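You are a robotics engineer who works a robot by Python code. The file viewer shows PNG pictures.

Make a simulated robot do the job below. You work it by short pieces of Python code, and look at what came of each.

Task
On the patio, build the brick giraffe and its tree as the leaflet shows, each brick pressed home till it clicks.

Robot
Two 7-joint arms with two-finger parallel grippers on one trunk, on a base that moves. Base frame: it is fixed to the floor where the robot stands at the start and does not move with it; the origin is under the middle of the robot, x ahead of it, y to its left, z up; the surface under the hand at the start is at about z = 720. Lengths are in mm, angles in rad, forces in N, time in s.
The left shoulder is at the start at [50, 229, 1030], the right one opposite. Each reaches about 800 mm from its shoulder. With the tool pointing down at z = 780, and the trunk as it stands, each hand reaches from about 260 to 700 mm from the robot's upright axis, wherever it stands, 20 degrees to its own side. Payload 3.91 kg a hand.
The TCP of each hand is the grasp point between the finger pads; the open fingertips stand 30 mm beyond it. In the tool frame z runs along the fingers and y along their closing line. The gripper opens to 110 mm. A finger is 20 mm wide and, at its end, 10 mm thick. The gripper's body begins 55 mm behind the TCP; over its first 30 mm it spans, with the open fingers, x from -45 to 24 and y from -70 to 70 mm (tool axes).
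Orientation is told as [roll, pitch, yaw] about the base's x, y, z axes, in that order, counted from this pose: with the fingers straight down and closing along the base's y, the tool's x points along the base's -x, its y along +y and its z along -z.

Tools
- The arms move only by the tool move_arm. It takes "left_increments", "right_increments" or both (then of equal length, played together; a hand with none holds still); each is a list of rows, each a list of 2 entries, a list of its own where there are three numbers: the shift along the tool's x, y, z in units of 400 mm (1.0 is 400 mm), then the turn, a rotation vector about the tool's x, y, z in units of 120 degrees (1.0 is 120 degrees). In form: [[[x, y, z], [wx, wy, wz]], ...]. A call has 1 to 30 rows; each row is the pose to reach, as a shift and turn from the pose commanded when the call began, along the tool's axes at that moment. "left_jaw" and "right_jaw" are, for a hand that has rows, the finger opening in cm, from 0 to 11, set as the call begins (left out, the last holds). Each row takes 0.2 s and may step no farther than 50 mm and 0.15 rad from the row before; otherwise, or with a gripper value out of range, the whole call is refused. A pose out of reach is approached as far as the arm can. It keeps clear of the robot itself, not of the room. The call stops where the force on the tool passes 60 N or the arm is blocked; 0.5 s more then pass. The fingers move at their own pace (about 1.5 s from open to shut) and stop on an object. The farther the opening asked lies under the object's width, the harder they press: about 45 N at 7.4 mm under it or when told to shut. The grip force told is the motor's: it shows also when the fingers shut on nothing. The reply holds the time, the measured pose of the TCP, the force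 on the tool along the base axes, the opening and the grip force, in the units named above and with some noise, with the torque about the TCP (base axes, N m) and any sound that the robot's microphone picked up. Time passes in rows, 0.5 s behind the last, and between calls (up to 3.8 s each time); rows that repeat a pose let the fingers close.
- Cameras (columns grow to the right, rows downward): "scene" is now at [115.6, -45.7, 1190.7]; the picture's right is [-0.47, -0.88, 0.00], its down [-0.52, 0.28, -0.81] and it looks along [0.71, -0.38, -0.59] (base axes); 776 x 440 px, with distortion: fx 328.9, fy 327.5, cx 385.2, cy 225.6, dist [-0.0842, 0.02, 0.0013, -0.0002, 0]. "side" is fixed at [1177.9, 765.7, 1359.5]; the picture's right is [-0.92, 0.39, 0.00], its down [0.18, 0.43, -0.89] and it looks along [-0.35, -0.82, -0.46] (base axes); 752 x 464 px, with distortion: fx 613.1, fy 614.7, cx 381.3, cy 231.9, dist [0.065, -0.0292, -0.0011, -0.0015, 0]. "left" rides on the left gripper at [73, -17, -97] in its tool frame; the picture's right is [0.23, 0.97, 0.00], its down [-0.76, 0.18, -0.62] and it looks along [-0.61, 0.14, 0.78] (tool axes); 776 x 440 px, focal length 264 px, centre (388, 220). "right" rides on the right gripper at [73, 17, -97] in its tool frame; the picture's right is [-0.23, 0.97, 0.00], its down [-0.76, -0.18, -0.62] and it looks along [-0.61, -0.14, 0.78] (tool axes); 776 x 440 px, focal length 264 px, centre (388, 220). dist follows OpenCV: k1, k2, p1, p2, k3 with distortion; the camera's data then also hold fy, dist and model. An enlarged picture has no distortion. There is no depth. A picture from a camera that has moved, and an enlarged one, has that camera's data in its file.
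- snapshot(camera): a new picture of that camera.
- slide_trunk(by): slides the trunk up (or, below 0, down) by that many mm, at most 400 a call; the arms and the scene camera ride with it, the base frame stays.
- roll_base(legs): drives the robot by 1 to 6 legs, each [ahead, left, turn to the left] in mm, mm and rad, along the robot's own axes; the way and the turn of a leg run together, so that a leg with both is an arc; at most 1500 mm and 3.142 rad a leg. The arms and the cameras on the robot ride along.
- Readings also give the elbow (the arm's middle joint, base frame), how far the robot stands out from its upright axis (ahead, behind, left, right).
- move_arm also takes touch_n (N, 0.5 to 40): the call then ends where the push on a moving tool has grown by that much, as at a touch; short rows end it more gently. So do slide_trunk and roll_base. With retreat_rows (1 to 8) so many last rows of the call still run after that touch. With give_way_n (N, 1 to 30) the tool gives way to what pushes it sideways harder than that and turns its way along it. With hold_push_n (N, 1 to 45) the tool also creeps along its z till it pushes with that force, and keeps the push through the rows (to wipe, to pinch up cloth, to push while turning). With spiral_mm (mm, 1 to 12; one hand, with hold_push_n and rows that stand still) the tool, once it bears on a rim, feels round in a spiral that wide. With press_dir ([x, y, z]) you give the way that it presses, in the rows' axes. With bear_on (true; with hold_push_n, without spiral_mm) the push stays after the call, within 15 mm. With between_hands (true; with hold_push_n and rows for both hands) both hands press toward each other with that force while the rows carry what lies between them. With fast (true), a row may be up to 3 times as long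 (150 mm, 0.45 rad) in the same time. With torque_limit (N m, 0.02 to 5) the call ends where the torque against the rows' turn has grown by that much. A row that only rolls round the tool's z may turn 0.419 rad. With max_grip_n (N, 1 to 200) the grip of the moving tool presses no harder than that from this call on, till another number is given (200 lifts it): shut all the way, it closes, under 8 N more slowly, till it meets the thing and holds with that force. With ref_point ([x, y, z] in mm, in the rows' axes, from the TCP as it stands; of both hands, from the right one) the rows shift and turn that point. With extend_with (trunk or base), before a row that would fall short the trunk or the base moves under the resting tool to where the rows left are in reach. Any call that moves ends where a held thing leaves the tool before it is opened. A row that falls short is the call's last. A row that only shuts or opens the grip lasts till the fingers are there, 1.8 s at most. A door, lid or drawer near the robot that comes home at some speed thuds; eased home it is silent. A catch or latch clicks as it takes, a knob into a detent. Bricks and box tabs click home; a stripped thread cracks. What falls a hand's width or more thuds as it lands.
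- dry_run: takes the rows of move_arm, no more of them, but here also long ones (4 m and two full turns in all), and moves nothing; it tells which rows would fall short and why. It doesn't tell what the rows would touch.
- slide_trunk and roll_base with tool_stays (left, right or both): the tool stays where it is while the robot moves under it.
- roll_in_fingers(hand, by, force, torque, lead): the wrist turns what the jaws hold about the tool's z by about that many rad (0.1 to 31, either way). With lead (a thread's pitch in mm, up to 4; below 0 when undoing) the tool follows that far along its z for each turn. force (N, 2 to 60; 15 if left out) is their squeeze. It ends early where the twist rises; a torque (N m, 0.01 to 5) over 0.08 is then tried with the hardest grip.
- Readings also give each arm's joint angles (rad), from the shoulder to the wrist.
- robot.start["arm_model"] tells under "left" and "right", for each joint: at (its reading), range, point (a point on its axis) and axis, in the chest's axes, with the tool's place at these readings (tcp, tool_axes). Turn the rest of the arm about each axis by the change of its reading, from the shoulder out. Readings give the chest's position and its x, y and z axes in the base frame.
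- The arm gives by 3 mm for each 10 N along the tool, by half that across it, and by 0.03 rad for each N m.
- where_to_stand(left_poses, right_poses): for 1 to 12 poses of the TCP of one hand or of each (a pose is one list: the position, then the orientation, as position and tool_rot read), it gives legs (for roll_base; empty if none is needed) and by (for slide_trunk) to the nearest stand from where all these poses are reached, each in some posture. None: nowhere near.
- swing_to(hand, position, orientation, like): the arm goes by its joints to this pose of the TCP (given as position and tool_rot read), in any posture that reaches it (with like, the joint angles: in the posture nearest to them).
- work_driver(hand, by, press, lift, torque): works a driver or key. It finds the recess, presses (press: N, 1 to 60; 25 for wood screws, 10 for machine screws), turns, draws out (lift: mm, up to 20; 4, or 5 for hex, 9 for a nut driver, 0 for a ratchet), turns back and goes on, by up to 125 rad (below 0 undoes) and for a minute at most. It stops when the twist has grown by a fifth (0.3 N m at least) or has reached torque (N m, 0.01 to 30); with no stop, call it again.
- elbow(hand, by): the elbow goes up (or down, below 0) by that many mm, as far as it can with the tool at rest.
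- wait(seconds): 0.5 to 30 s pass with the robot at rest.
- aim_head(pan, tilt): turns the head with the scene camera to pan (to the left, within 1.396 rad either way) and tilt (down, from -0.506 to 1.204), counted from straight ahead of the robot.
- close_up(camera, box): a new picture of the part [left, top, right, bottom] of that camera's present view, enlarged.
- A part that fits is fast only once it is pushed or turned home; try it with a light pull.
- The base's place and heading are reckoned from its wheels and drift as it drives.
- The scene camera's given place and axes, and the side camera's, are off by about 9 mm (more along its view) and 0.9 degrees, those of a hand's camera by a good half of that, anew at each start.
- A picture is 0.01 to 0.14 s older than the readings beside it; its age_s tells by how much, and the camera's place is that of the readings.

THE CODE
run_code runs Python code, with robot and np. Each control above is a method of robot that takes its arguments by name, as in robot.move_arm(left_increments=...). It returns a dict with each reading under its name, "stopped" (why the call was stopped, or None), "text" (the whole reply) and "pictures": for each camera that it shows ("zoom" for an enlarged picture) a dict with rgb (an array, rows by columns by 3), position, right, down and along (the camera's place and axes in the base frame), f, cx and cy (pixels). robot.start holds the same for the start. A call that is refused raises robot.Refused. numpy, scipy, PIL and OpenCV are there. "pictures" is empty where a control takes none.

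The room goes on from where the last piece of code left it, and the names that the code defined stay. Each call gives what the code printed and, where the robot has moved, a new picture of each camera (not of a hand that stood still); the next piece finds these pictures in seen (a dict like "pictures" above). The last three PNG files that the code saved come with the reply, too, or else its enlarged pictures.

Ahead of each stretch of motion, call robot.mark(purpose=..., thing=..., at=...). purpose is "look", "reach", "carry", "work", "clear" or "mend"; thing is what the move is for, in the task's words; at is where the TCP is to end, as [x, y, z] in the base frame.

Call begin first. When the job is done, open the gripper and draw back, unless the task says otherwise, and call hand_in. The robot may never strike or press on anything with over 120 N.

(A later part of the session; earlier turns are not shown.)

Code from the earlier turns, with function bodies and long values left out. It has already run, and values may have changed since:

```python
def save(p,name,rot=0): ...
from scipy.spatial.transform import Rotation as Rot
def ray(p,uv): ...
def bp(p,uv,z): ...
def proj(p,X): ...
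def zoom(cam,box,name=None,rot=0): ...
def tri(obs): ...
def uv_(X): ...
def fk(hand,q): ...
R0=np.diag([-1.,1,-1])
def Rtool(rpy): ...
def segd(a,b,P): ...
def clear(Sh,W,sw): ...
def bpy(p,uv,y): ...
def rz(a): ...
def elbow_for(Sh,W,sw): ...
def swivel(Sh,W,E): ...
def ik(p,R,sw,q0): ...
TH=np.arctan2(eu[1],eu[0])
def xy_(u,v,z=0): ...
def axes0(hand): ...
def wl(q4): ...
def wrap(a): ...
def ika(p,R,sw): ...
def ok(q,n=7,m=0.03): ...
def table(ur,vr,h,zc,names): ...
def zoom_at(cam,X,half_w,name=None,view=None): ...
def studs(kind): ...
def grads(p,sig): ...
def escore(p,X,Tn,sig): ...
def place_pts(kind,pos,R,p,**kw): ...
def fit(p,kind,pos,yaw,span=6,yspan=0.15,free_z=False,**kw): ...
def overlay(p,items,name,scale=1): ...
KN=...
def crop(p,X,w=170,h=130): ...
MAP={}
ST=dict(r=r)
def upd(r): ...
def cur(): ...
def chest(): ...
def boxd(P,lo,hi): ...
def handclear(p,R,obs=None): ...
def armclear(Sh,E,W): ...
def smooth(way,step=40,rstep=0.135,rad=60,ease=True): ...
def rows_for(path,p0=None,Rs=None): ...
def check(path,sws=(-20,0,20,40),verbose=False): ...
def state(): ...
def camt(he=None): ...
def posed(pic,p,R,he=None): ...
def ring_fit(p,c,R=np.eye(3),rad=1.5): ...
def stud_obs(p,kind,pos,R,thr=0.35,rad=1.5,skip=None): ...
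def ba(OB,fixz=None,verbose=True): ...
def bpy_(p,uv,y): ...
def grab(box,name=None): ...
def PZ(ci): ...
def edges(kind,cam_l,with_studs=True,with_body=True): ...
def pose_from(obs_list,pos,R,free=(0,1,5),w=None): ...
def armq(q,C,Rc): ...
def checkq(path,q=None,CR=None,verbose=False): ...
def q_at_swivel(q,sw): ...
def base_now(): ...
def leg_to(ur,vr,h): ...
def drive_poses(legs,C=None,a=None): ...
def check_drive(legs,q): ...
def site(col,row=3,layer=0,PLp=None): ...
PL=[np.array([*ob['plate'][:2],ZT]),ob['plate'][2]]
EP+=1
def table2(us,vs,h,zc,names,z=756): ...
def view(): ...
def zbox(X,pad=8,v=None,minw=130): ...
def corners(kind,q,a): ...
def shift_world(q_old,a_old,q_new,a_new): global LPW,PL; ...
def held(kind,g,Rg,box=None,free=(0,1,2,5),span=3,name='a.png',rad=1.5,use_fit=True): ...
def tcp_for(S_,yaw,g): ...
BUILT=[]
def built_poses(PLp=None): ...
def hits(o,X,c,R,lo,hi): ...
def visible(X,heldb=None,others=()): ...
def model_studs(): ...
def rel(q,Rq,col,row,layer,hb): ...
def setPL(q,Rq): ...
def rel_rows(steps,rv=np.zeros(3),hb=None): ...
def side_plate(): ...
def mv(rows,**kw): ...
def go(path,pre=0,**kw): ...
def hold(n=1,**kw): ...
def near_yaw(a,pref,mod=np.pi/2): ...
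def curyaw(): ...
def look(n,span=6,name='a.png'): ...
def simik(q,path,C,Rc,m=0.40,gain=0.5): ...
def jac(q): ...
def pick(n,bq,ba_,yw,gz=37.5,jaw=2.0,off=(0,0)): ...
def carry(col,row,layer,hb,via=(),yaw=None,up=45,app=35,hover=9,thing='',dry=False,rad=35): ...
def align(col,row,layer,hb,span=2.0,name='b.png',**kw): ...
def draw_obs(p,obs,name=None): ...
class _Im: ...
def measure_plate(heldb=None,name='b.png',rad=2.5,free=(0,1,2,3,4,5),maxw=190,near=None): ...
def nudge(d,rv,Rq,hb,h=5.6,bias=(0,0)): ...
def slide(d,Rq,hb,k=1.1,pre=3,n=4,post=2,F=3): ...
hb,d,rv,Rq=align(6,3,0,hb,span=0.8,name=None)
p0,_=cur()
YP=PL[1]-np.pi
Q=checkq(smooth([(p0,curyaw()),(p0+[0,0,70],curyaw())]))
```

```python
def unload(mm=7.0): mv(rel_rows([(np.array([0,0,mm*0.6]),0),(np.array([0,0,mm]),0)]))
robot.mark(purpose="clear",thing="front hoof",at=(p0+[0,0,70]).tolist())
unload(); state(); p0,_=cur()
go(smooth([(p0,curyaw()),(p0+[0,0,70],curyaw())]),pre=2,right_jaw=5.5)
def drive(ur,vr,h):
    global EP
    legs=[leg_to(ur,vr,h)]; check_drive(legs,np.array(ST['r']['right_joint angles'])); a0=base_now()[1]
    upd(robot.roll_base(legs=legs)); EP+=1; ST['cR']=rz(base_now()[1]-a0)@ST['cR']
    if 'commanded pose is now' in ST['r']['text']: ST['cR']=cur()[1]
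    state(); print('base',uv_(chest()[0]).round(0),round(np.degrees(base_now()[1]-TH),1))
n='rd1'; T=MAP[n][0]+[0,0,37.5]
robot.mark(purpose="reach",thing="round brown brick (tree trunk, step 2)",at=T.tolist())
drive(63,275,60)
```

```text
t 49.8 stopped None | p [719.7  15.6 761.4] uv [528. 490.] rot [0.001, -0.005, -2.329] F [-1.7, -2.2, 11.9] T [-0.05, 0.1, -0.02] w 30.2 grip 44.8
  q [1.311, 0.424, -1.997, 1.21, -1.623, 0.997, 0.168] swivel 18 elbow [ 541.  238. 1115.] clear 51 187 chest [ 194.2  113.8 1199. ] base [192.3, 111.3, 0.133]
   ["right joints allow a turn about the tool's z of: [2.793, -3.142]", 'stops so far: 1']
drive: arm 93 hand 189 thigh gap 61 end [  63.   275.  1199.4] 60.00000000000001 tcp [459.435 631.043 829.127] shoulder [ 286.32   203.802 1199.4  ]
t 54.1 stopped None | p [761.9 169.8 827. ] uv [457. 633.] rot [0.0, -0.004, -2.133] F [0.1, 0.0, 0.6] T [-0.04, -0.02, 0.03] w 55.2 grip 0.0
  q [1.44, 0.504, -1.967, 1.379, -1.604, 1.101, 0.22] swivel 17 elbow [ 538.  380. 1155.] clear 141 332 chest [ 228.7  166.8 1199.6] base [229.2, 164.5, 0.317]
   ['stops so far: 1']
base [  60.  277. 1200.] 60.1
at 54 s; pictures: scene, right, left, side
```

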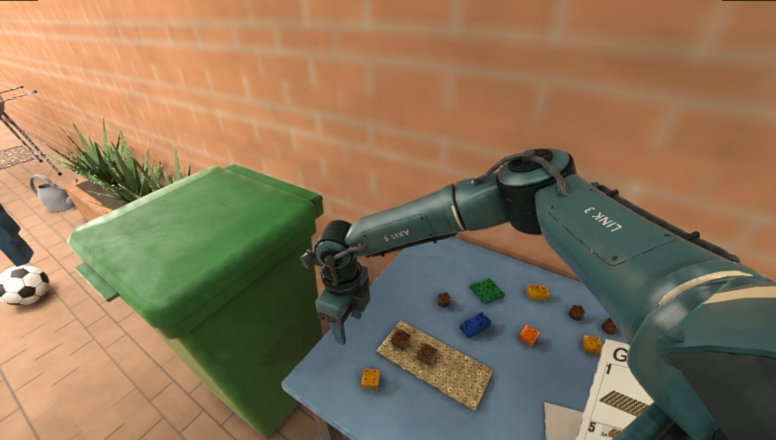

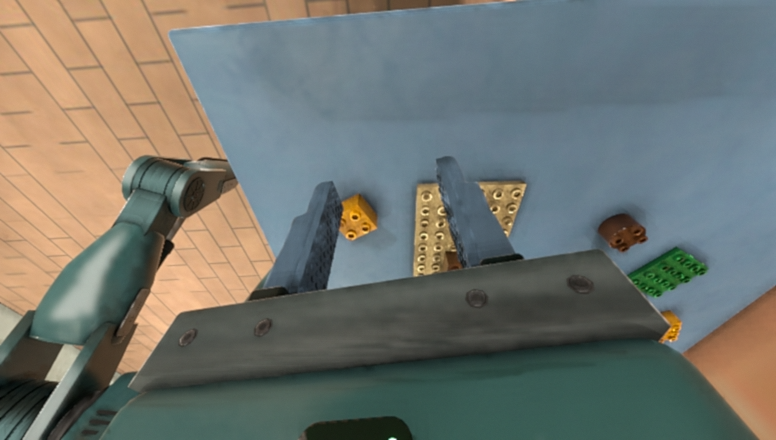

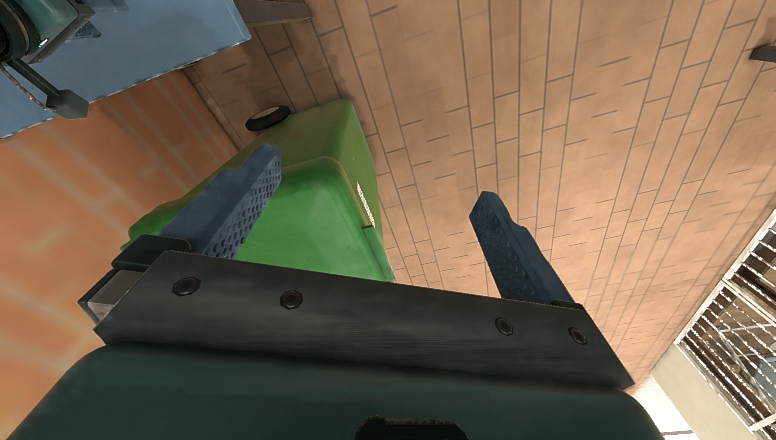

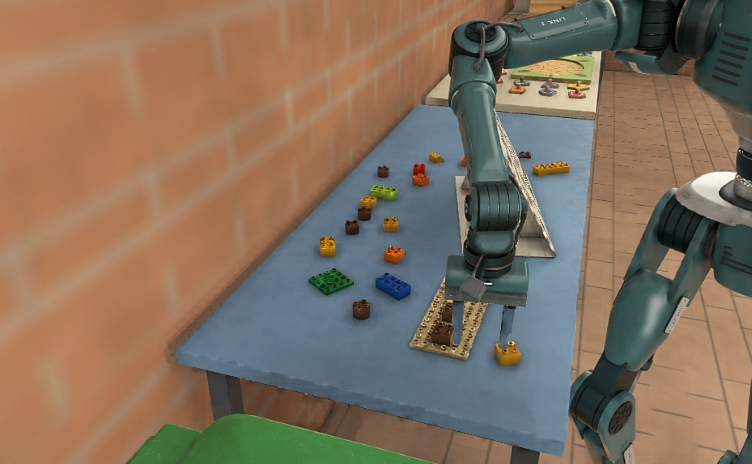

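```python
q,Rq,OL,pics=measure_plate(None,name=None,rad=4); shift_world(PL[0],PL[1],q,Rot.from_matrix(Rq).as_euler('xyz')[2])
def reach(n,yw,via=(),gz=37.5,hover=35,up=45,pre=2,jaw=5.5,thing='',off=(0,0),dry=False,rad=35,app=25):
    p0,_=cur(); T=MAP[n][0]+rz(MAP[n][1])@np.array([off[0],off[1],gz])
    way=[(p0,curyaw())]+([(p0+[0,0,up],curyaw())] if up else [])+list(via)+[(T+[0,0,hover+app],yw),(T+[0,0,hover],yw)]
    path=smooth(way,rad=rad); checkq(path+[(T,yw)])
    if dry: return path
    robot.mark(purpose="reach",thing=thing,at=T.tolist()); go(path,pre=pre,right_jaw=jaw); state()
YP=PL[1]-np.pi; yw=near_yaw(MAP[n][1],YP+0.1); print(np.degrees(yw))
reach(n,yw,up=0,pre=0,thing="round brown brick (tree trunk, step 2)")
bq,ba_=look(n)
```

```text
plate moved [-1.34  0.94 -0.62] yaw 0.07 tilt [ 0.15 -0.13] n 15 rms 0.22 {}
-87.9859191908095
10 rows; arm clear 74 @ 9 hand 223 @ 9 swivel 17 17 25 25 reach 495 568 joint margins [1.53 0.95 0.59 0.85 1.26 0.92 1.84]
t 56.3 stopped None | p [858.9 -63.1 791.9] uv [684. 523.] rot [-0.006, -0.002, -1.533] F [-0.2, -0.7, 0.4] T [0.0, -0.02, 0.0] w 55.2 grip 0.0
  q [1.297, 0.817, -1.887, 0.997, -1.443, 1.044, -1.11] swivel 22 elbow [ 575.  286. 1134.] clear 91 235 chest [ 228.8  166.5 1199.7] base [229.4, 164.8, 0.317]
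   ["right joints allow a turn about the tool's z of: [4.189, -1.92]", 'stops so far: 1']
rd1 off map [ 3.4 -1.8  0.5] 0.0 score 0.65 n 4 rms 0.23
at 56 s; pictures: scene, right, side, a.png
```

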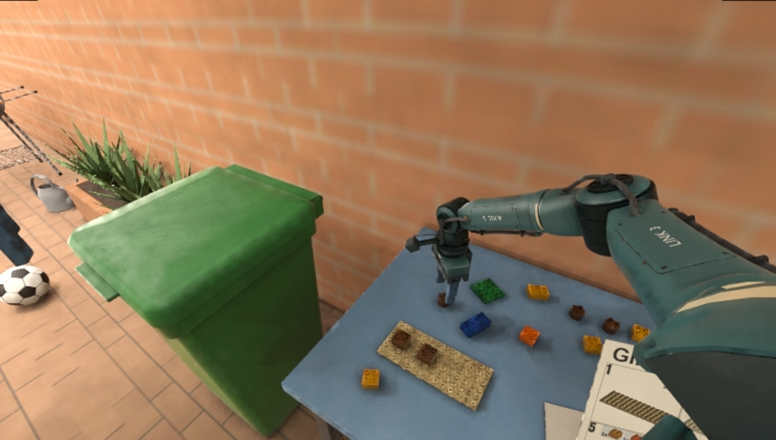

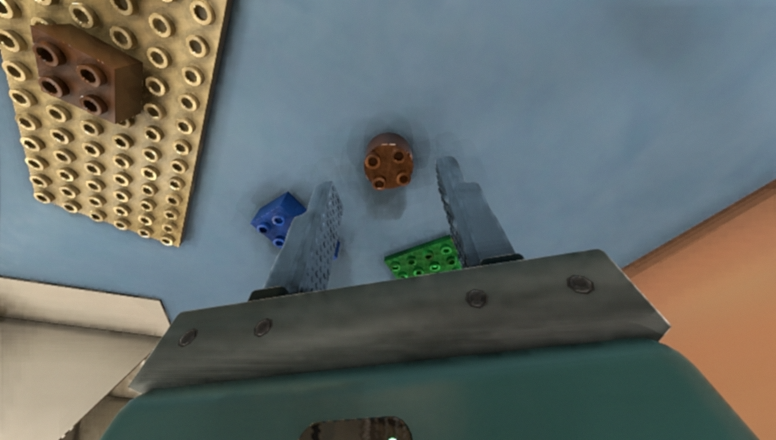

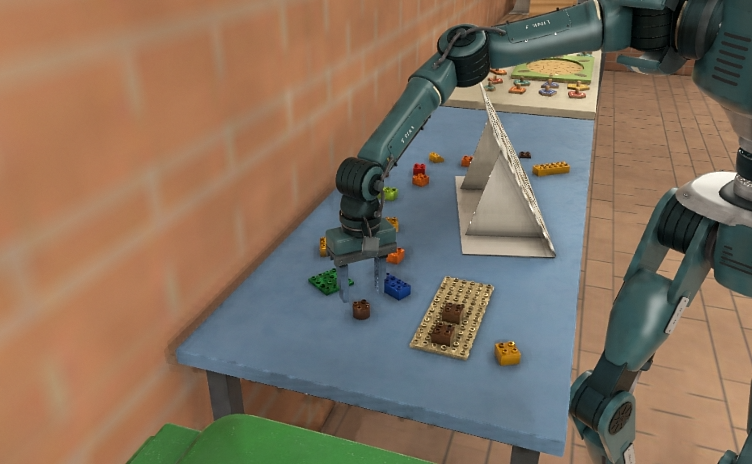

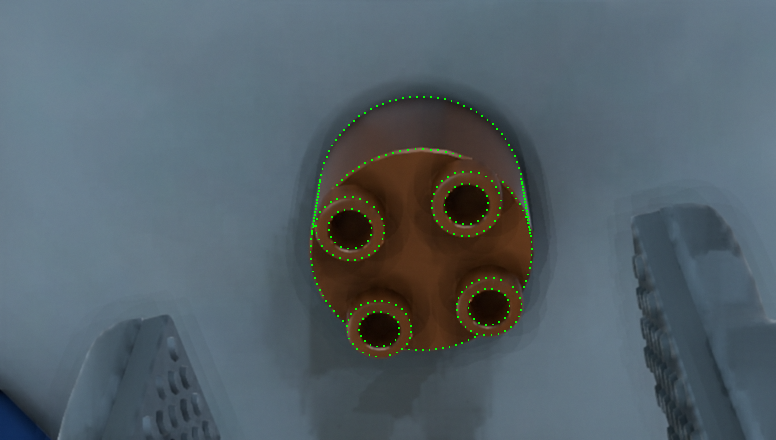

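```python
def held(kind,g,Rg,box=None,free=(0,1,2,5),span=3,name='a.png',nshots=3):
    box=box or zbox(corners(kind,g,Rg),pad=4,v=posed(dict(f=263.5,cx=388.,cy=220.),np.zeros(3),np.eye(3)))
    qw=R0@g; Rw=R0@Rg; OL=[]
    for i in range(nshots):
        pz=posed(zoom('right',np.array(box)+0.13*i),np.zeros(3),R0)
        if i==0:
            o=stud_obs(pz,kind,qw,Rw,thr=0.45,rad=span); qw,Rw,e=pose_from([(pz,o)],qw,Rw,free)
        OL.append((pz,stud_obs(pz,kind,qw,Rw,thr=0.5,rad=0.6)))
    qw,Rw,e=pose_from(OL,qw,Rw,free)
    if name: overlay(pz,[(kind,qw,Rw)],name,1)
    print('held',(R0.T@qw).round(2),'rpy',np.degrees(Rot.from_matrix(Rw).as_euler('xyz')).round(2),'n',len(OL[0][1]),'rms',round(e,2))
    return R0.T@qw,R0.T@Rw,OL
yw=near_yaw(ba_,yw); g,Rg=pick(n,bq,ba_,yw); print(g)
g,Rg,_=held('rd',g,Rg,span=2.5); hb=('rd',g,Rg)
dyaw=lambda hb:wrap(Rot.from_matrix(R0@hb[2]).as_euler('xyz')[2]*4)/4
carry(12,3,0,hb,up=55,yaw=PL[1]-np.pi-dyaw(hb),thing="round brown brick onto the baseplate (tree trunk)")
hb,d,rv,Rq=align(12,3,0,hb,span=0.8)
```

```text
t 58.2 stopped None | p [859.2 -62.9 756.1] uv [684. 523.] rot [0.0, -0.004, -1.535] F [0.2, 0.7, 0.4] T [0.03, 0.03, 0.0] w 30.0 grip 43.5
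  q [1.211, 0.749, -1.871, 0.874, -1.422, 0.986, -1.162] swivel 23 elbow [ 566.  301. 1108.] clear 69 226 chest [ 228.8  166.5 1199.6] base [229.4, 164.8, 0.317]
   ["right joints allow a turn about the tool's z of: [4.189, -1.745]", 'stops so far: 1']
[-1.314  0.    37.203]
held [-1.26  0.22 37.3 ] rpy [ 0.    0.   89.96] n 4 rms 0.34
11 rows; arm clear 27 @ 10 hand 88 @ 7 swivel 22 21 25 25 reach 375 562 joint margins [1.58 1.19 0.51 0.56 0.85 0.95 1.87]
t 60.5 stopped None | p [650.9 -55.1 770.6] uv [523. 391.] rot [-0.002, -0.006, -2.324] F [-0.8, 0.7, -0.3] T [-0.02, -0.03, -0.02] w 30.0 grip 43.6
  q [1.306, 1.194, -2.094, 1.908, -1.986, 0.904, 0.393] swivel 25 elbow [ 593.  171. 1152.] clear 30 89 chest [ 229.9  167.  1196.8] base [229.4, 164.8, 0.317]
   ["right joints allow a turn about the tool's z of: [2.618, -3.491]", 'stops so far: 1']
held [-0.93  0.35 36.62] rpy [ 0.    0.   90.02] n 4 rms 0.37
plate moved [-0.07 -0.42  0.6 ] yaw 0.07 tilt [ 0.16 -0.13] n 77 rms 0.45 {}
to site (plate axes) [ 1.84  0.1  -8.73] turn left (deg, plate axes) [ 0.05 -0.47 -0.26]
at 61 s; pictures: scene, right, side, a.png, b.png
```

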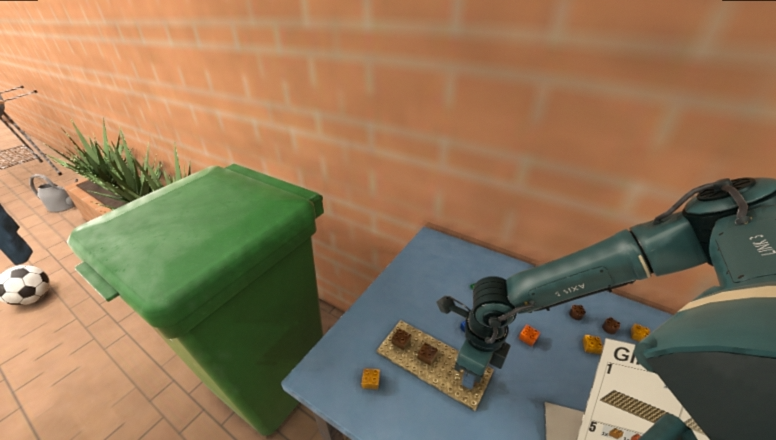

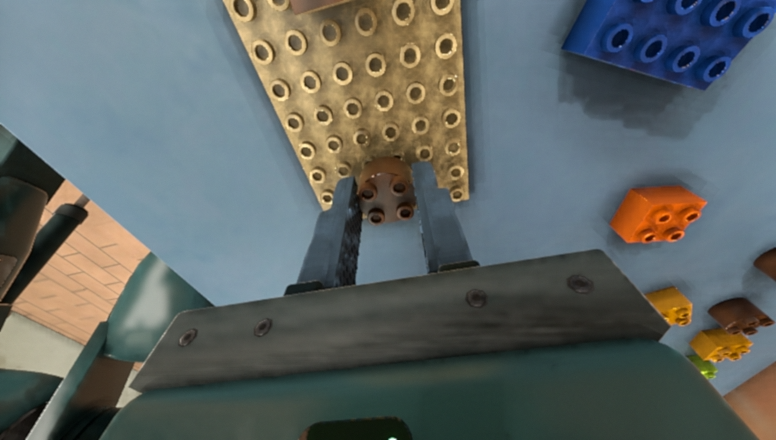

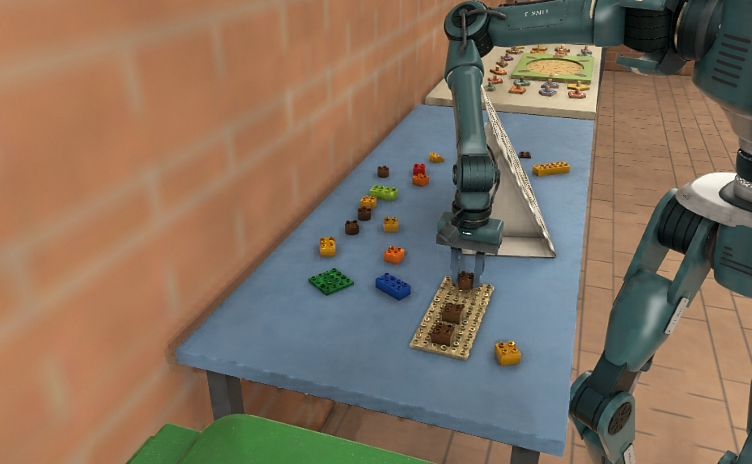

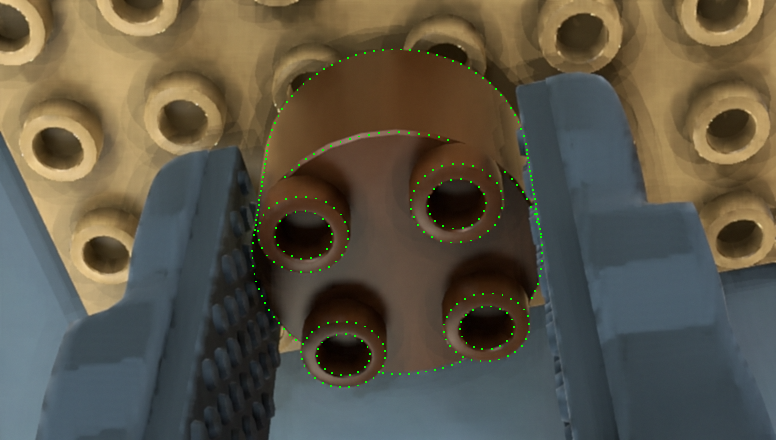

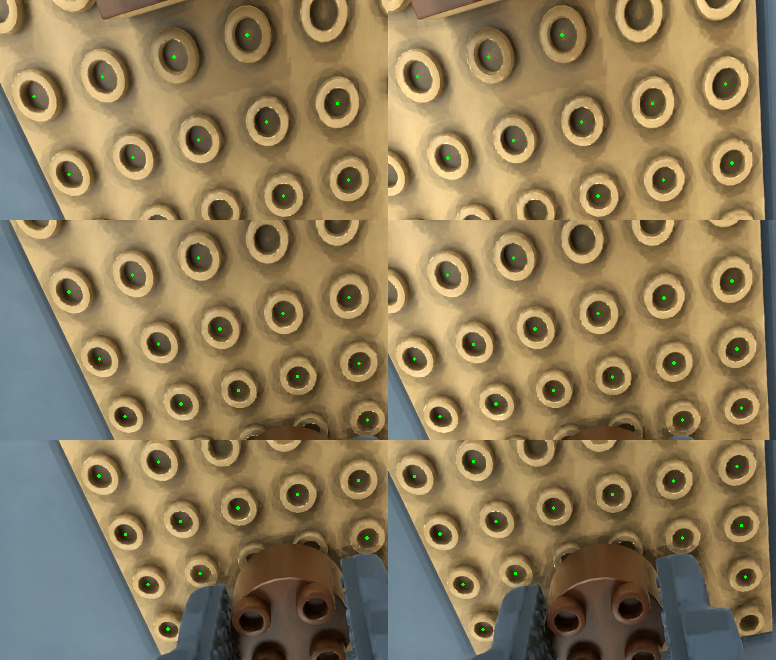

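```python
def align(col,row,layer,hb,span=0.8,name=None,aname=None,free=(0,1,5),**kw):
    g,Rg,ho=held(hb[0],hb[1],hb[2],span=span,free=free,name=aname,nshots=2); hb=(hb[0],g,Rg)
    q,Rq,OL,pics=measure_plate(hb,name=name,**kw); Sx,B,rv=rel(q,Rq,col,row,layer,hb); setPL(q,Rq)
    return hb,Sx-B,rv,Rq
hb=('rd',g,Rg); hb,d,rv,Rq=align(12,3,0,hb)
def touchdown(d,rv,Rq,hb,gain=0.85,h=2.8):
    up=Rq[:,2]; lat=(d-up*(d@up))*gain; dz=d@up; ry=up*(rv@up)
    mv(rel_rows([(lat+up*(dz+7)*0.6,1),(lat+up*(dz+6),1),(lat+up*(dz+4.5),1),(lat+up*(dz+h),1),(lat+up*(dz+h),1)],ry,hb)); state()
touchdown(d,rv,Rq,hb)
hb,d,rv,Rq=align(12,3,0,hb,aname='a.png')
```

```text
held [-1.36  0.26 37.3 ] rpy [ 0.    0.   90.01] n 4 rms 0.53
plate moved [-0.04  0.02  0.49] yaw 0.04 tilt [ 0.18 -0.05] n 49 rms 0.45 {}
to site (plate axes) [ 2.29 -0.01 -8.06] turn left (deg, plate axes) [ 0.07 -0.39 -0.21]
t 61.6 stopped None | p [654.3 -54.3 767. ] uv [525. 394.] rot [-0.003, -0.005, -2.334] F [0.0, 0.2, -0.2] T [0.02, 0.02, 0.0] w 30.0 grip 44.0
  q [1.295, 1.18, -2.091, 1.894, -1.99, 0.895, 0.405] swivel 25 elbow [ 593.  173. 1152.] clear 31 92 chest [ 229.8  167.  1196.8] base [229.4, 164.8, 0.317]
   ["right joints allow a turn about the tool's z of: [2.618, -3.491]", 'stops so far: 1']
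held [-1.35  0.27 37.3 ] rpy [ 0.    0.   89.97] n 4 rms 0.54
plate moved [ 1.98 -0.89  0.77] yaw -0.09 tilt [ 0.21 -0.11] n 64 rms 0.48 {}
to site (plate axes) [ 0.03 -0.05 -4.25] turn left (deg, plate axes) [ 0.04 -0.39  0.31]
at 62 s; pictures: scene, right, side, a.png
```

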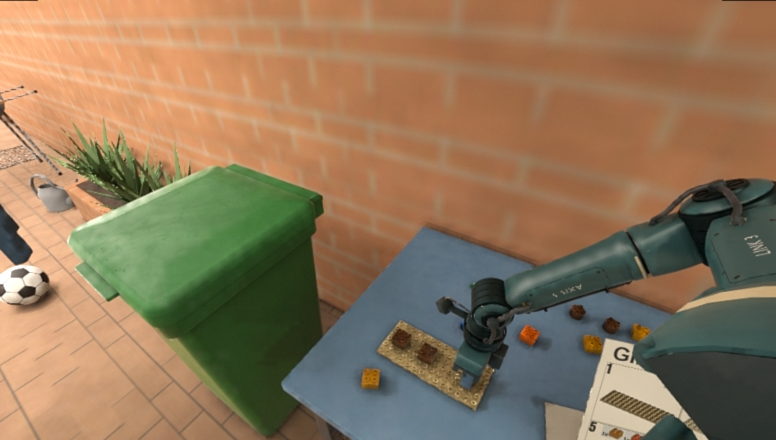

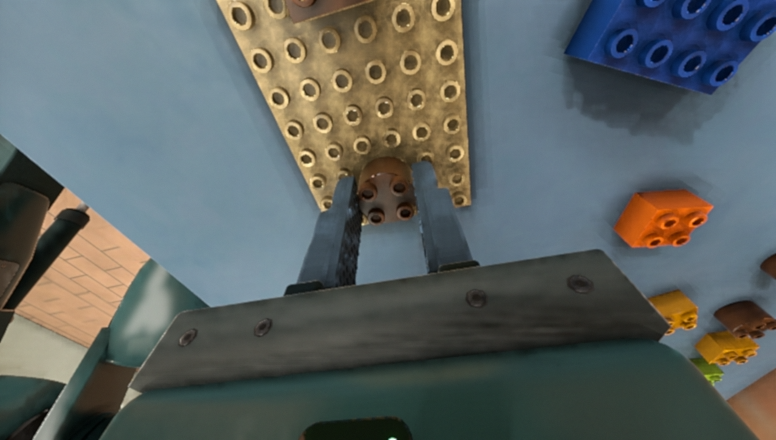

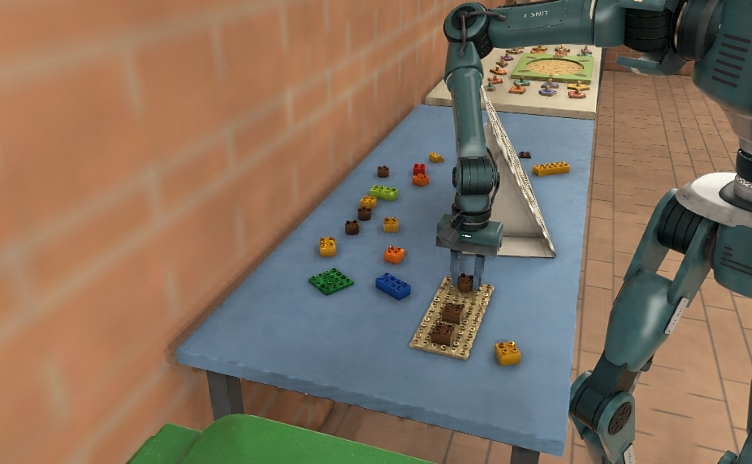

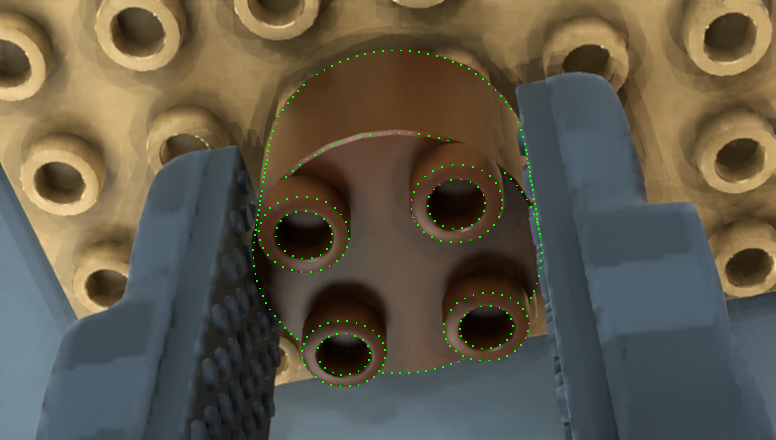

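```python
def press(thing,d,F=25,n=6):
    robot.mark(purpose="work",thing=thing,at=(cur()[0]+d).tolist())
    r=hold(n,hold_push_n=F); state(); return 'click' in r['text']
ck=press("press the round brick home",d)
hb,d,rv,Rq=align(12,3,0,hb,aname='a.png'); side_plate()
```

```text
t 63.0 stopped None | p [654.  -53.2 762.2] uv [524. 394.] rot [-0.001, -0.005, -2.334] F [-3.7, -5.2, 25.5] T [-0.09, 0.14, 0.03] w 30.0 grip 44.2
  q [1.279, 1.168, -2.087, 1.873, -1.99, 0.885, 0.405] swivel 26 elbow [ 591.  179. 1148.] clear 29 94 chest [ 227.9  167.  1195.9] base [229.4, 164.7, 0.317]
   ["right joints allow a turn about the tool's z of: [2.618, -3.491]", 'heard: click', 'stops so far: 1']
held [-1.4   0.26 37.3 ] rpy [ 0.    0.   89.99] n 4 rms 0.53
plate moved [-0.02  1.36  0.63] yaw -0.02 tilt [ 0.16 -0.16] n 58 rms 0.49 {}
to site (plate axes) [0.46 0.04 0.33] turn left (deg, plate axes) [ 0.11 -0.44  0.27]
plate in side camera: moved [2.8  0.63] -0.3 score 0.55
at 63 s; pictures: scene, right, side, a.png
```

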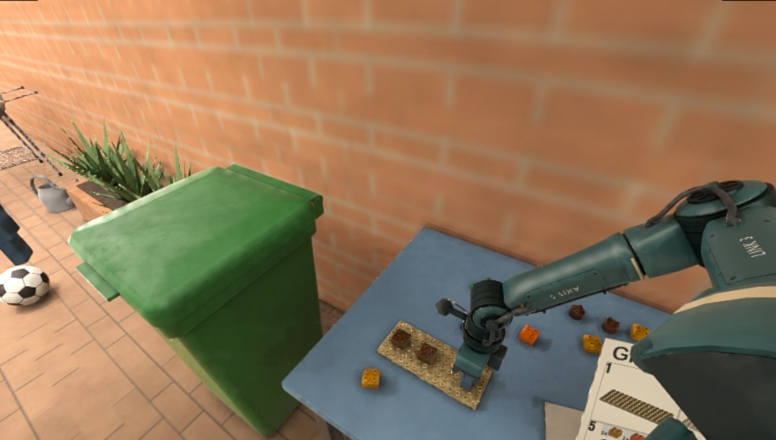

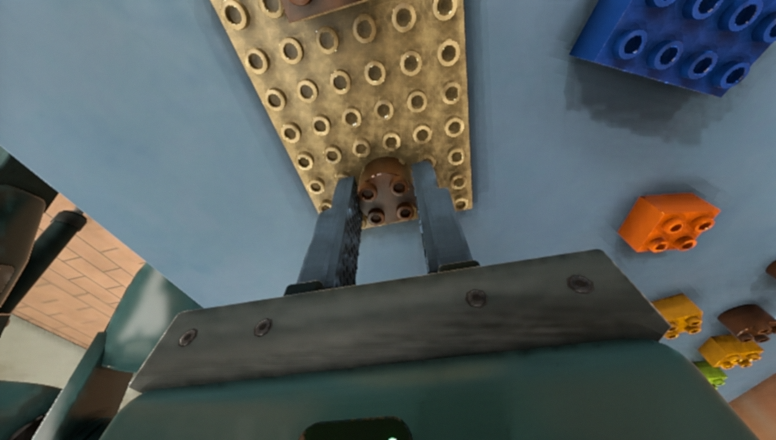

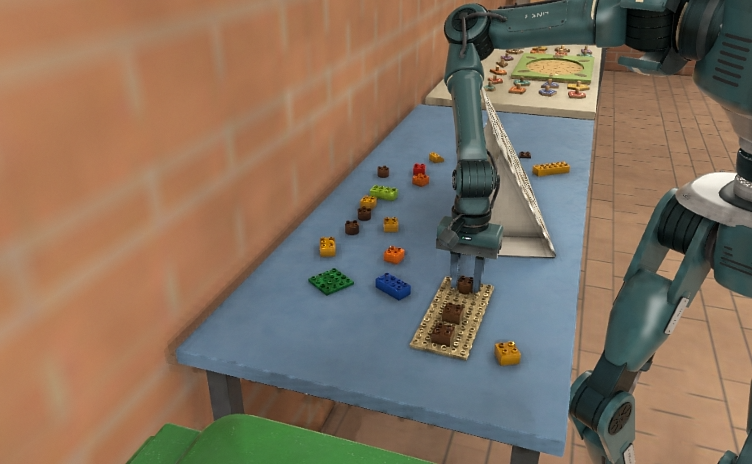

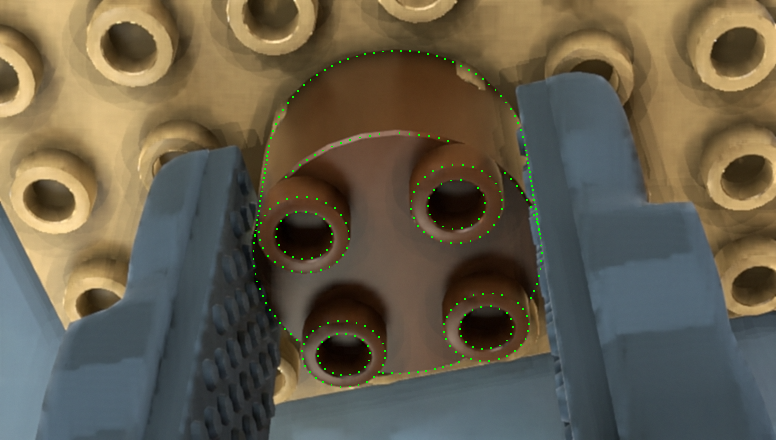

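```python
def done(n,col,row,layer,yaw=0.,mm=9.5,thing=''):
    BUILT.append((KN[n],col,row,layer,yaw)); del MAP[n]
    robot.mark(purpose="clear",thing=thing,at=(cur()[0]+[0,0,45]).tolist())
    if mm: mv(rel_rows([(np.array([0,0,mm*0.7]),0),(np.array([0,0,mm]),0),(np.array([0,0,mm]),0)])); print('unloaded: F',ST['r']['right_force'],'z',cur()[0][2])
done('rd1',12,3,0,thing="round brick of the trunk")
n='y1'; YP=PL[1]-np.pi; yw=near_yaw(MAP[n][1],YP); print(np.degrees(yw))
reach(n,yw,thing="yellow 2x2 brick (rear leg, step 3)",up=50)
bq,ba_=look(n)
```

```text
unloaded: F [-0.1, 0.4, 0.7] z 762.1
-104.26011600723886
9 rows; arm clear 35 @ 0 hand 90 @ 0 swivel 24 14 24 15 reach 364 455 joint margins [1.57 1.   0.49 0.52 0.88 0.91 2.6 ]
t 66.6 stopped None | p [683.7 137.2 791.5] uv [420. 557.] rot [-0.001, -0.002, -1.823] F [0.1, 0.8, 1.1] T [-0.02, 0.01, -0.02] w 55.2 grip 0.0
  q [1.351, 0.644, -1.986, 1.696, -1.845, 1.061, 0.162] swivel 15 elbow [ 558.  340. 1135.] clear 106 260 chest [ 228.7  166.5 1197.2] base [229.4, 164.8, 0.317]
   ["right joints allow a turn about the tool's z of: [2.967, -3.142]", 'stops so far: 1']
y1 off map [ 2.3 -3.8  0.4] 0.1 score 0.77 n 4 rms 0.31
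at 67 s; pictures: scene, right, side, a.png
```

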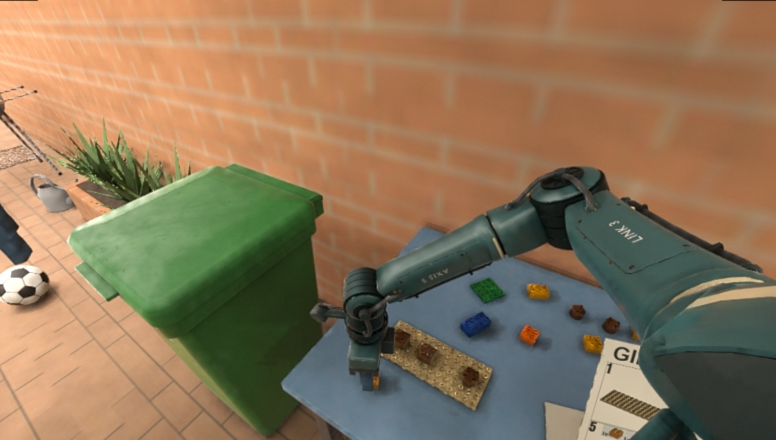

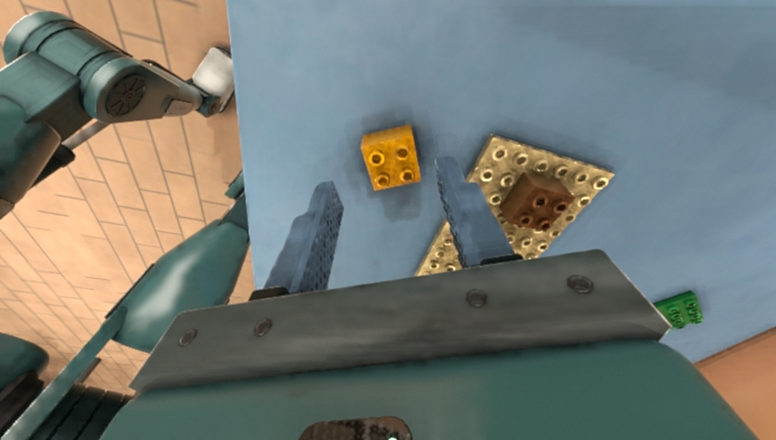

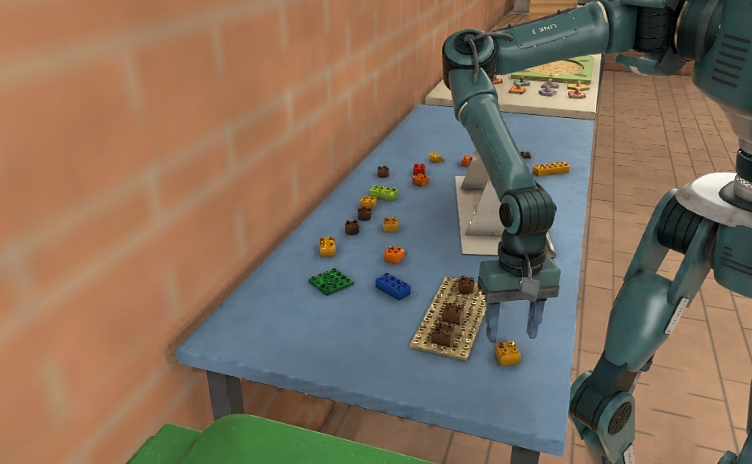

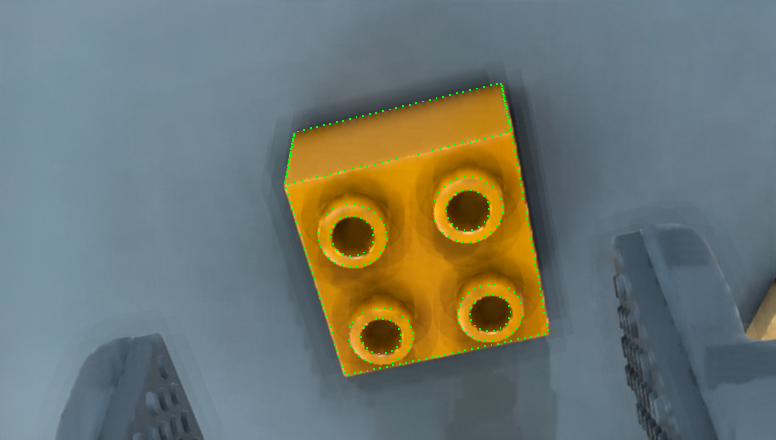

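```python
for m_ in MAP: MAP[m_]=(MAP[m_][0]+[2.5,-2.5,0],MAP[m_][1])
def grip(n,bq,ba_,yw,gz=36.5,**kw):
    g,Rg=pick(n,bq,ba_,yw,gz=gz,**kw); print('by kinematics',g.round(2))
    g2,Rg,_=held(KN[n],g,Rg,span=2.5); return (KN[n],g2,Rg)
def depth_mix(hb):
    g2,Rg,_=held(hb[0],hb[1],hb[2],span=0.8); return (hb[0],(g2+hb[1])/2,Rg)
def lateral(d,Rq): return np.linalg.norm((d@Rq)[:2])
yw=near_yaw(ba_,yw); hb=grip(n,bq,ba_,yw)
S_=(2,3,1)
carry(*S_,hb,up=60,yaw=PL[1]-np.pi-dyaw(hb),thing="yellow 2x2 brick onto the rear hoof")
hb=depth_mix(hb); hb,d,rv,Rq=align(*S_,hb,name='b.png')
if lateral(d,Rq)<4 and -13<d[2]<-5.5:
    touchdown(d,rv,Rq,hb); hb,d,rv,Rq=align(*S_,hb)
```

```text
t 68.6 stopped None | p [689.6 137.8 754.1] uv [424. 561.] rot [-0.001, 0.0, -1.813] F [-0.4, 0.0, 0.0] T [-0.03, -0.04, -0.01] w 30.8 grip 44.9
  q [1.274, 0.599, -1.995, 1.578, -1.866, 0.998, 0.115] swivel 15 elbow [ 547.  345. 1111.] clear 87 262 chest [ 228.8  166.6 1197.2] base [229.4, 164.8, 0.317]
   ["right joints allow a turn about the tool's z of: [2.967, -3.142]", 'stops so far: 1']
by kinematics [-1.73 -0.   35.29]
held [-1.44  0.26 35.23] rpy [ 0.    0.   89.93] n 4 rms 0.53
9 rows; arm clear 90 @ 8 hand 249 @ 4 swivel 15 14 17 17 reach 432 484 joint margins [1.57 1.03 0.58 0.81 1.01 0.91 2.72]
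t 70.6 stopped None | p [763.2  64.8 787.7] uv [528. 555.] rot [0.004, -0.002, -2.327] F [0.1, 0.0, -0.2] T [-0.01, -0.02, 0.01] w 30.8 grip 44.7
  q [1.316, 0.768, -1.916, 1.468, -1.726, 1.038, 0.286] swivel 17 elbow [ 571.  302. 1135.] clear 95 250 chest [ 229.1  166.  1199.6] base [229.4, 164.8, 0.317]
   ["right joints allow a turn about the tool's z of: [2.793, -3.142]", 'stops so far: 1']
held [-1.25  0.26 34.92] rpy [ 0.    0.   89.93] n 4 rms 0.42
held [-1.37  0.24 35.08] rpy [ 0.    0.   90.11] n 4 rms 0.4
plate moved [-0.67  1.03  0.35] yaw -0.11 tilt [ 0.11 -0.02] n 22 rms 0.3 {1: (2, [-0.02, 0.06])}
to site (plate axes) [-0.15 -0.72 -8.21] turn left (deg, plate axes) [ 0.34 -0.14 -0.36]
t 71.6 stopped None | p [762.8  65.4 784.9] uv [527. 555.] rot [0.005, -0.001, -2.335] F [-0.7, -0.4, 5.1] T [-0.05, 0.02, -0.04] w 30.8 grip 44.7
  q [1.306, 0.761, -1.916, 1.456, -1.73, 1.031, 0.293] swivel 16 elbow [ 570.  303. 1131.] clear 92 250 chest [ 228.6  166.  1199.7] base [229.4, 164.8, 0.317]
   ["right joints allow a turn about the tool's z of: [2.793, -3.316]", 'stops so far: 1']
held [-1.36  0.21 35.08] rpy [ 0.    0.   89.95] n 4 rms 0.32
plate moved [-0.28  0.51  1.53] yaw 0.1 tilt [-0.02 -0.02] n 16 rms 0.35 {1: (2, [-0.02, 0.05])}
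to site (plate axes) [-0.18 -0.66 -4.23] turn left (deg, plate axes) [ 0.27 -0.08  0.36]
at 72 s; pictures: scene, right, side, a.png, b.png
```

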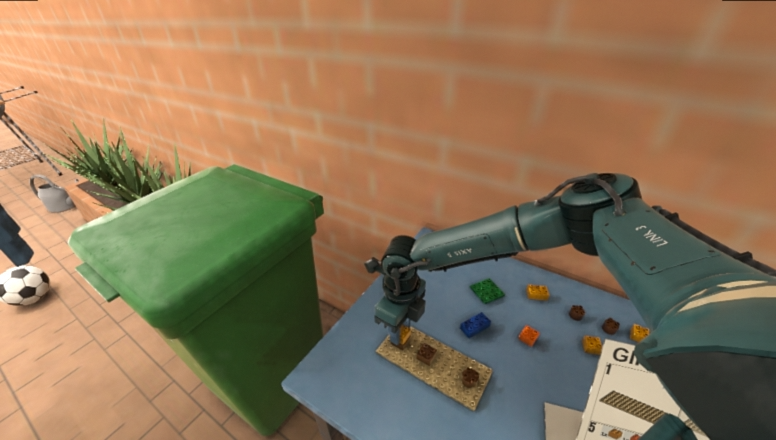

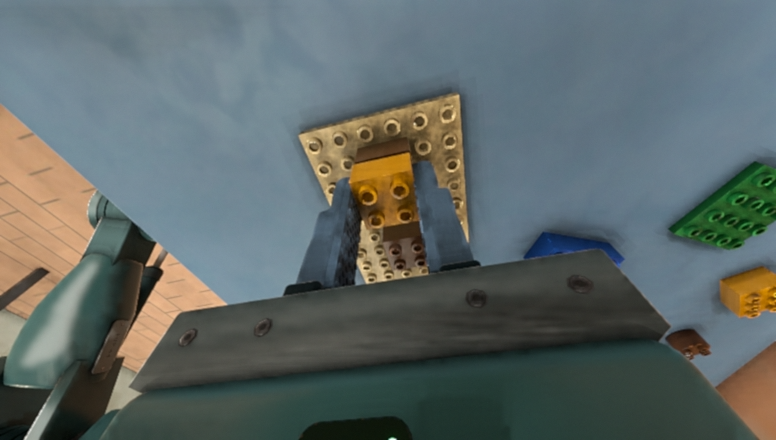

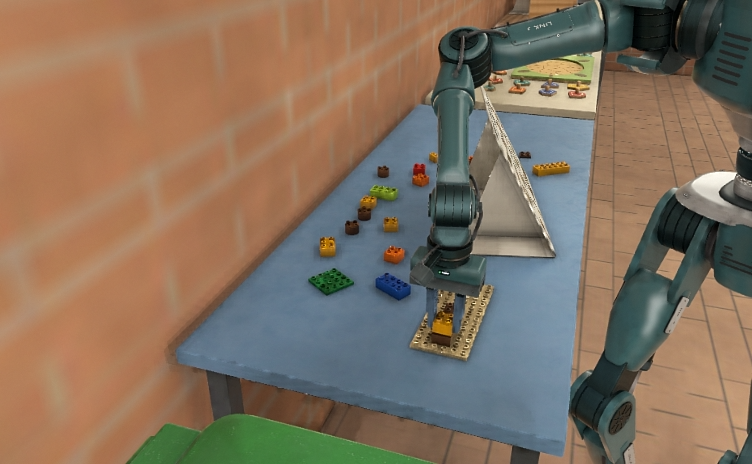

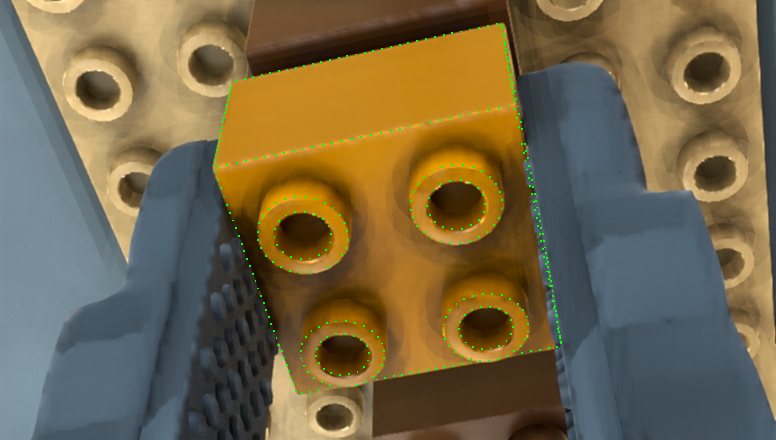

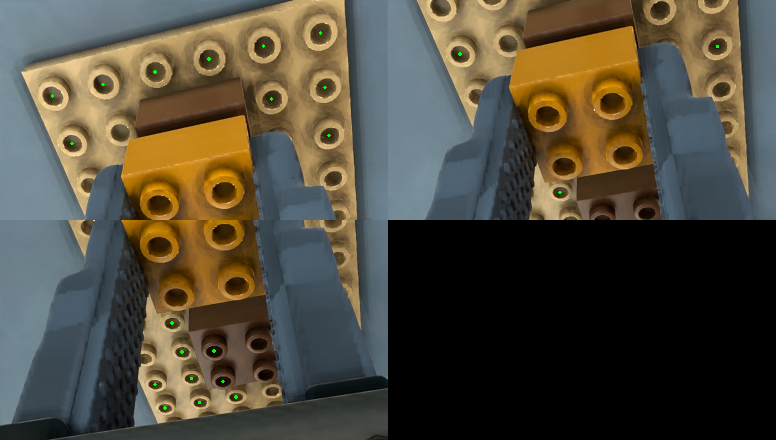

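```python
def slide(d,Rq,extra=1.4,pre=0,n=5,post=1,F=3):
    up=Rq[:,2]; lat=d-up*(d@up); lat=lat*(1+extra/np.linalg.norm(lat))
    mv(rel_rows([(lat*0,0)]*pre+[(lat*(i+1)/n,0) for i in range(n)]+[(lat,0)]*post),hold_push_n=F); state()
def finish(S_,hb,d,rv,Rq,thing,F=25,tol=0.33,**kw):
    robot.mark(purpose="work",thing=thing,at=(cur()[0]+d).tolist())
    for i in range(2):
        if lateral(d,Rq)<tol or (lateral(d,Rq)<0.5 and (d@Rq)[2]>-3.6): break
        slide(d,Rq,pre=0 if ST['r']['right_force'][2]>1.5 else 1); hb,d,rv,Rq=align(*S_,hb,**kw)
    if lateral(d,Rq)<tol or (lateral(d,Rq)<0.5 and (d@Rq)[2]>-3.6):
        ck=press(thing,d,F); hb,d,rv,Rq=align(*S_,hb,aname='a.png',**kw); print('CLICK' if ck else 'NO CLICK')
    else: ck=False; print('NOT PRESSED')
    return ck,hb,d,rv,Rq
ck,hb,d,rv,Rq=finish(S_,hb,d,rv,Rq,"press the rear leg's yellow brick home")
```

```text
t 73.0 stopped None | p [763.2  62.8 783.1] uv [529. 554.] rot [0.002, 0.0, -2.333] F [0.4, 0.0, 2.4] T [0.01, -0.02, -0.01] w 30.8 grip 44.5
  q [1.304, 0.764, -1.916, 1.454, -1.726, 1.028, 0.284] swivel 16 elbow [ 572.  301. 1130.] clear 90 248 chest [ 228.8  166.1 1199.6] base [229.4, 164.8, 0.317]
   ["right joints allow a turn about the tool's z of: [2.793, -3.142]", 'stops so far: 1']
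held [-1.39  0.24 35.08] rpy [ 0.    0.   89.95] n 4 rms 0.44
plate moved [-0.09 -1.47  0.45] yaw -0.23 tilt [ 0.07 -0.03] n 19 rms 0.37 {1: (4, [-0.02, -0.01])}
to site (plate axes) [ 0.29  0.04 -3.5 ] turn left (deg, plate axes) [ 0.19 -0.03  0.01]
t 74.4 stopped None | p [762.8  62.8 779.7] uv [529. 553.] rot [0.0, -0.001, -2.335] F [-4.3, -2.2, 26.6] T [-0.07, 0.29, 0.03] w 30.8 grip 45.5
  q [1.292, 0.754, -1.911, 1.431, -1.721, 1.023, 0.271] swivel 17 elbow [ 573.  303. 1127.] clear 89 248 chest [ 226.4  166.8 1199.7] base [229.4, 164.7, 0.317]
   ["right joints allow a turn about the tool's z of: [2.793, -3.142]", 'heard: click', 'stops so far: 1']
held [-1.37  0.23 35.08] rpy [ 0.    0.   89.99] n 4 rms 0.56
plate moved [-0.69 -0.06  0.69] yaw -0.03 tilt [0.01 0.01] n 18 rms 0.26 {1: (4, [-0.01, 0.0])}
to site (plate axes) [0.09 0.11 0.09] turn left (deg, plate axes) [ 0.01 -0.05  0.05]
CLICK
at 74 s; pictures: scene, right, side, a.png
```

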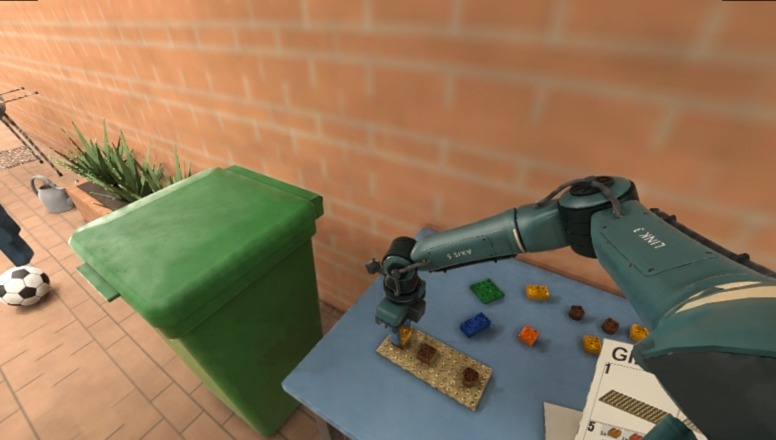

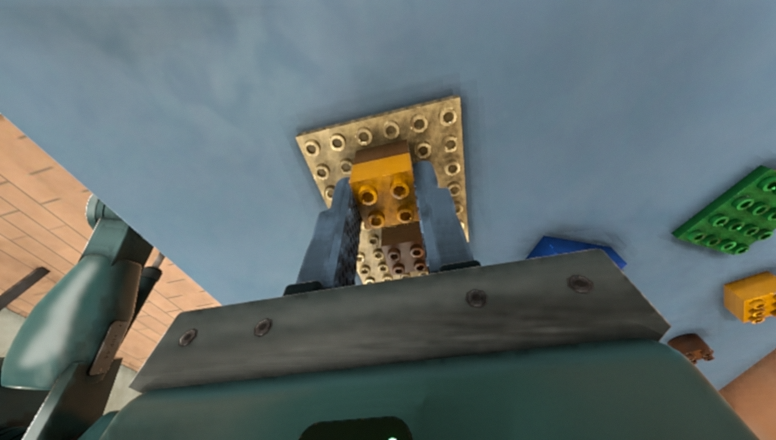

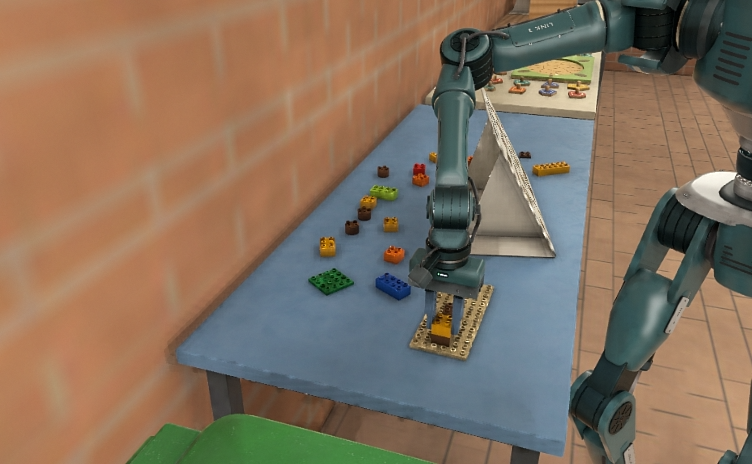

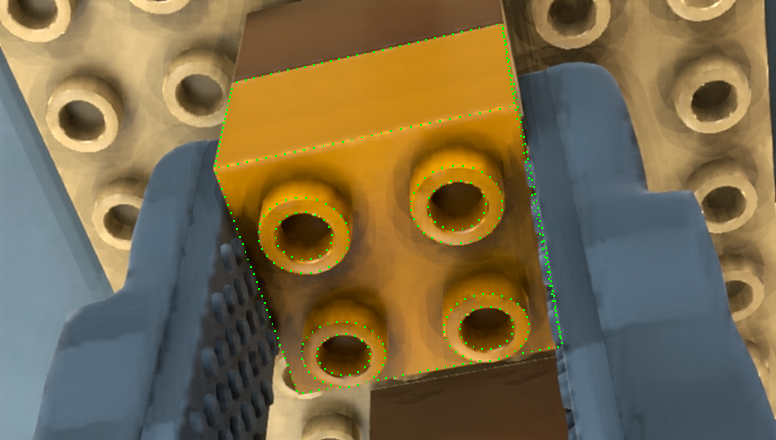

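```python
def touchdown(d,rv,Rq,hb,gain=0.9,h=2.8):
    up=Rq[:,2]; lat=(d-up*(d@up))*gain; dz=d@up; a=rv@up; ry=up*np.sign(a)*max(abs(a)-np.radians(0.3),0)
    mv(rel_rows([(lat+up*(dz+7)*0.6,1),(lat+up*(dz+6),1),(lat+up*(dz+4.5),1),(lat+up*(dz+h),1),(lat+up*(dz+h),1)],ry,hb)); state()
done('y1',*S_,thing="rear leg")
n='y3'; YP=PL[1]-np.pi; yw=near_yaw(MAP[n][1],YP); print(np.degrees(yw))
reach(n,yw,via=[(xy_(700,370,835),(YP+yw)/2)],thing="yellow 2x2 brick (front leg, step 3)",up=45,rad=70)
bq,ba_=look(n)
```

```text
unloaded: F [1.8, -0.8, 6.4] z 779.7
-112.55977852908843
15 rows; arm clear 76 @ 14 hand 114 @ 14 swivel 16 16 47 47 reach 453 520 joint margins [1.57 0.95 0.44 0.91 1.14 0.91 1.73]
t 80.1 stopped None | p [ 676.7 -353.1  788.9] uv [740. 185.] rot [0.005, 0.001, -1.961] F [-0.3, 0.5, 0.6] T [-0.01, 0.05, 0.02] w 54.7 grip 0.1
  q [1.133, 1.576, -1.941, 1.323, -1.318, 0.792, -1.215] swivel 40 elbow [ 558.   62. 1186.] clear 86 126 chest [ 229.2  166.1 1198.1] base [229.4, 164.8, 0.317]
   ["right joints allow a turn about the tool's z of: [4.189, -1.745]", 'stops so far: 1']
y3 off map [2.2 4.3 0.5] 0.2 score 0.76 n 4 rms 0.42
at 80 s; pictures: scene, right, side, a.png
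```

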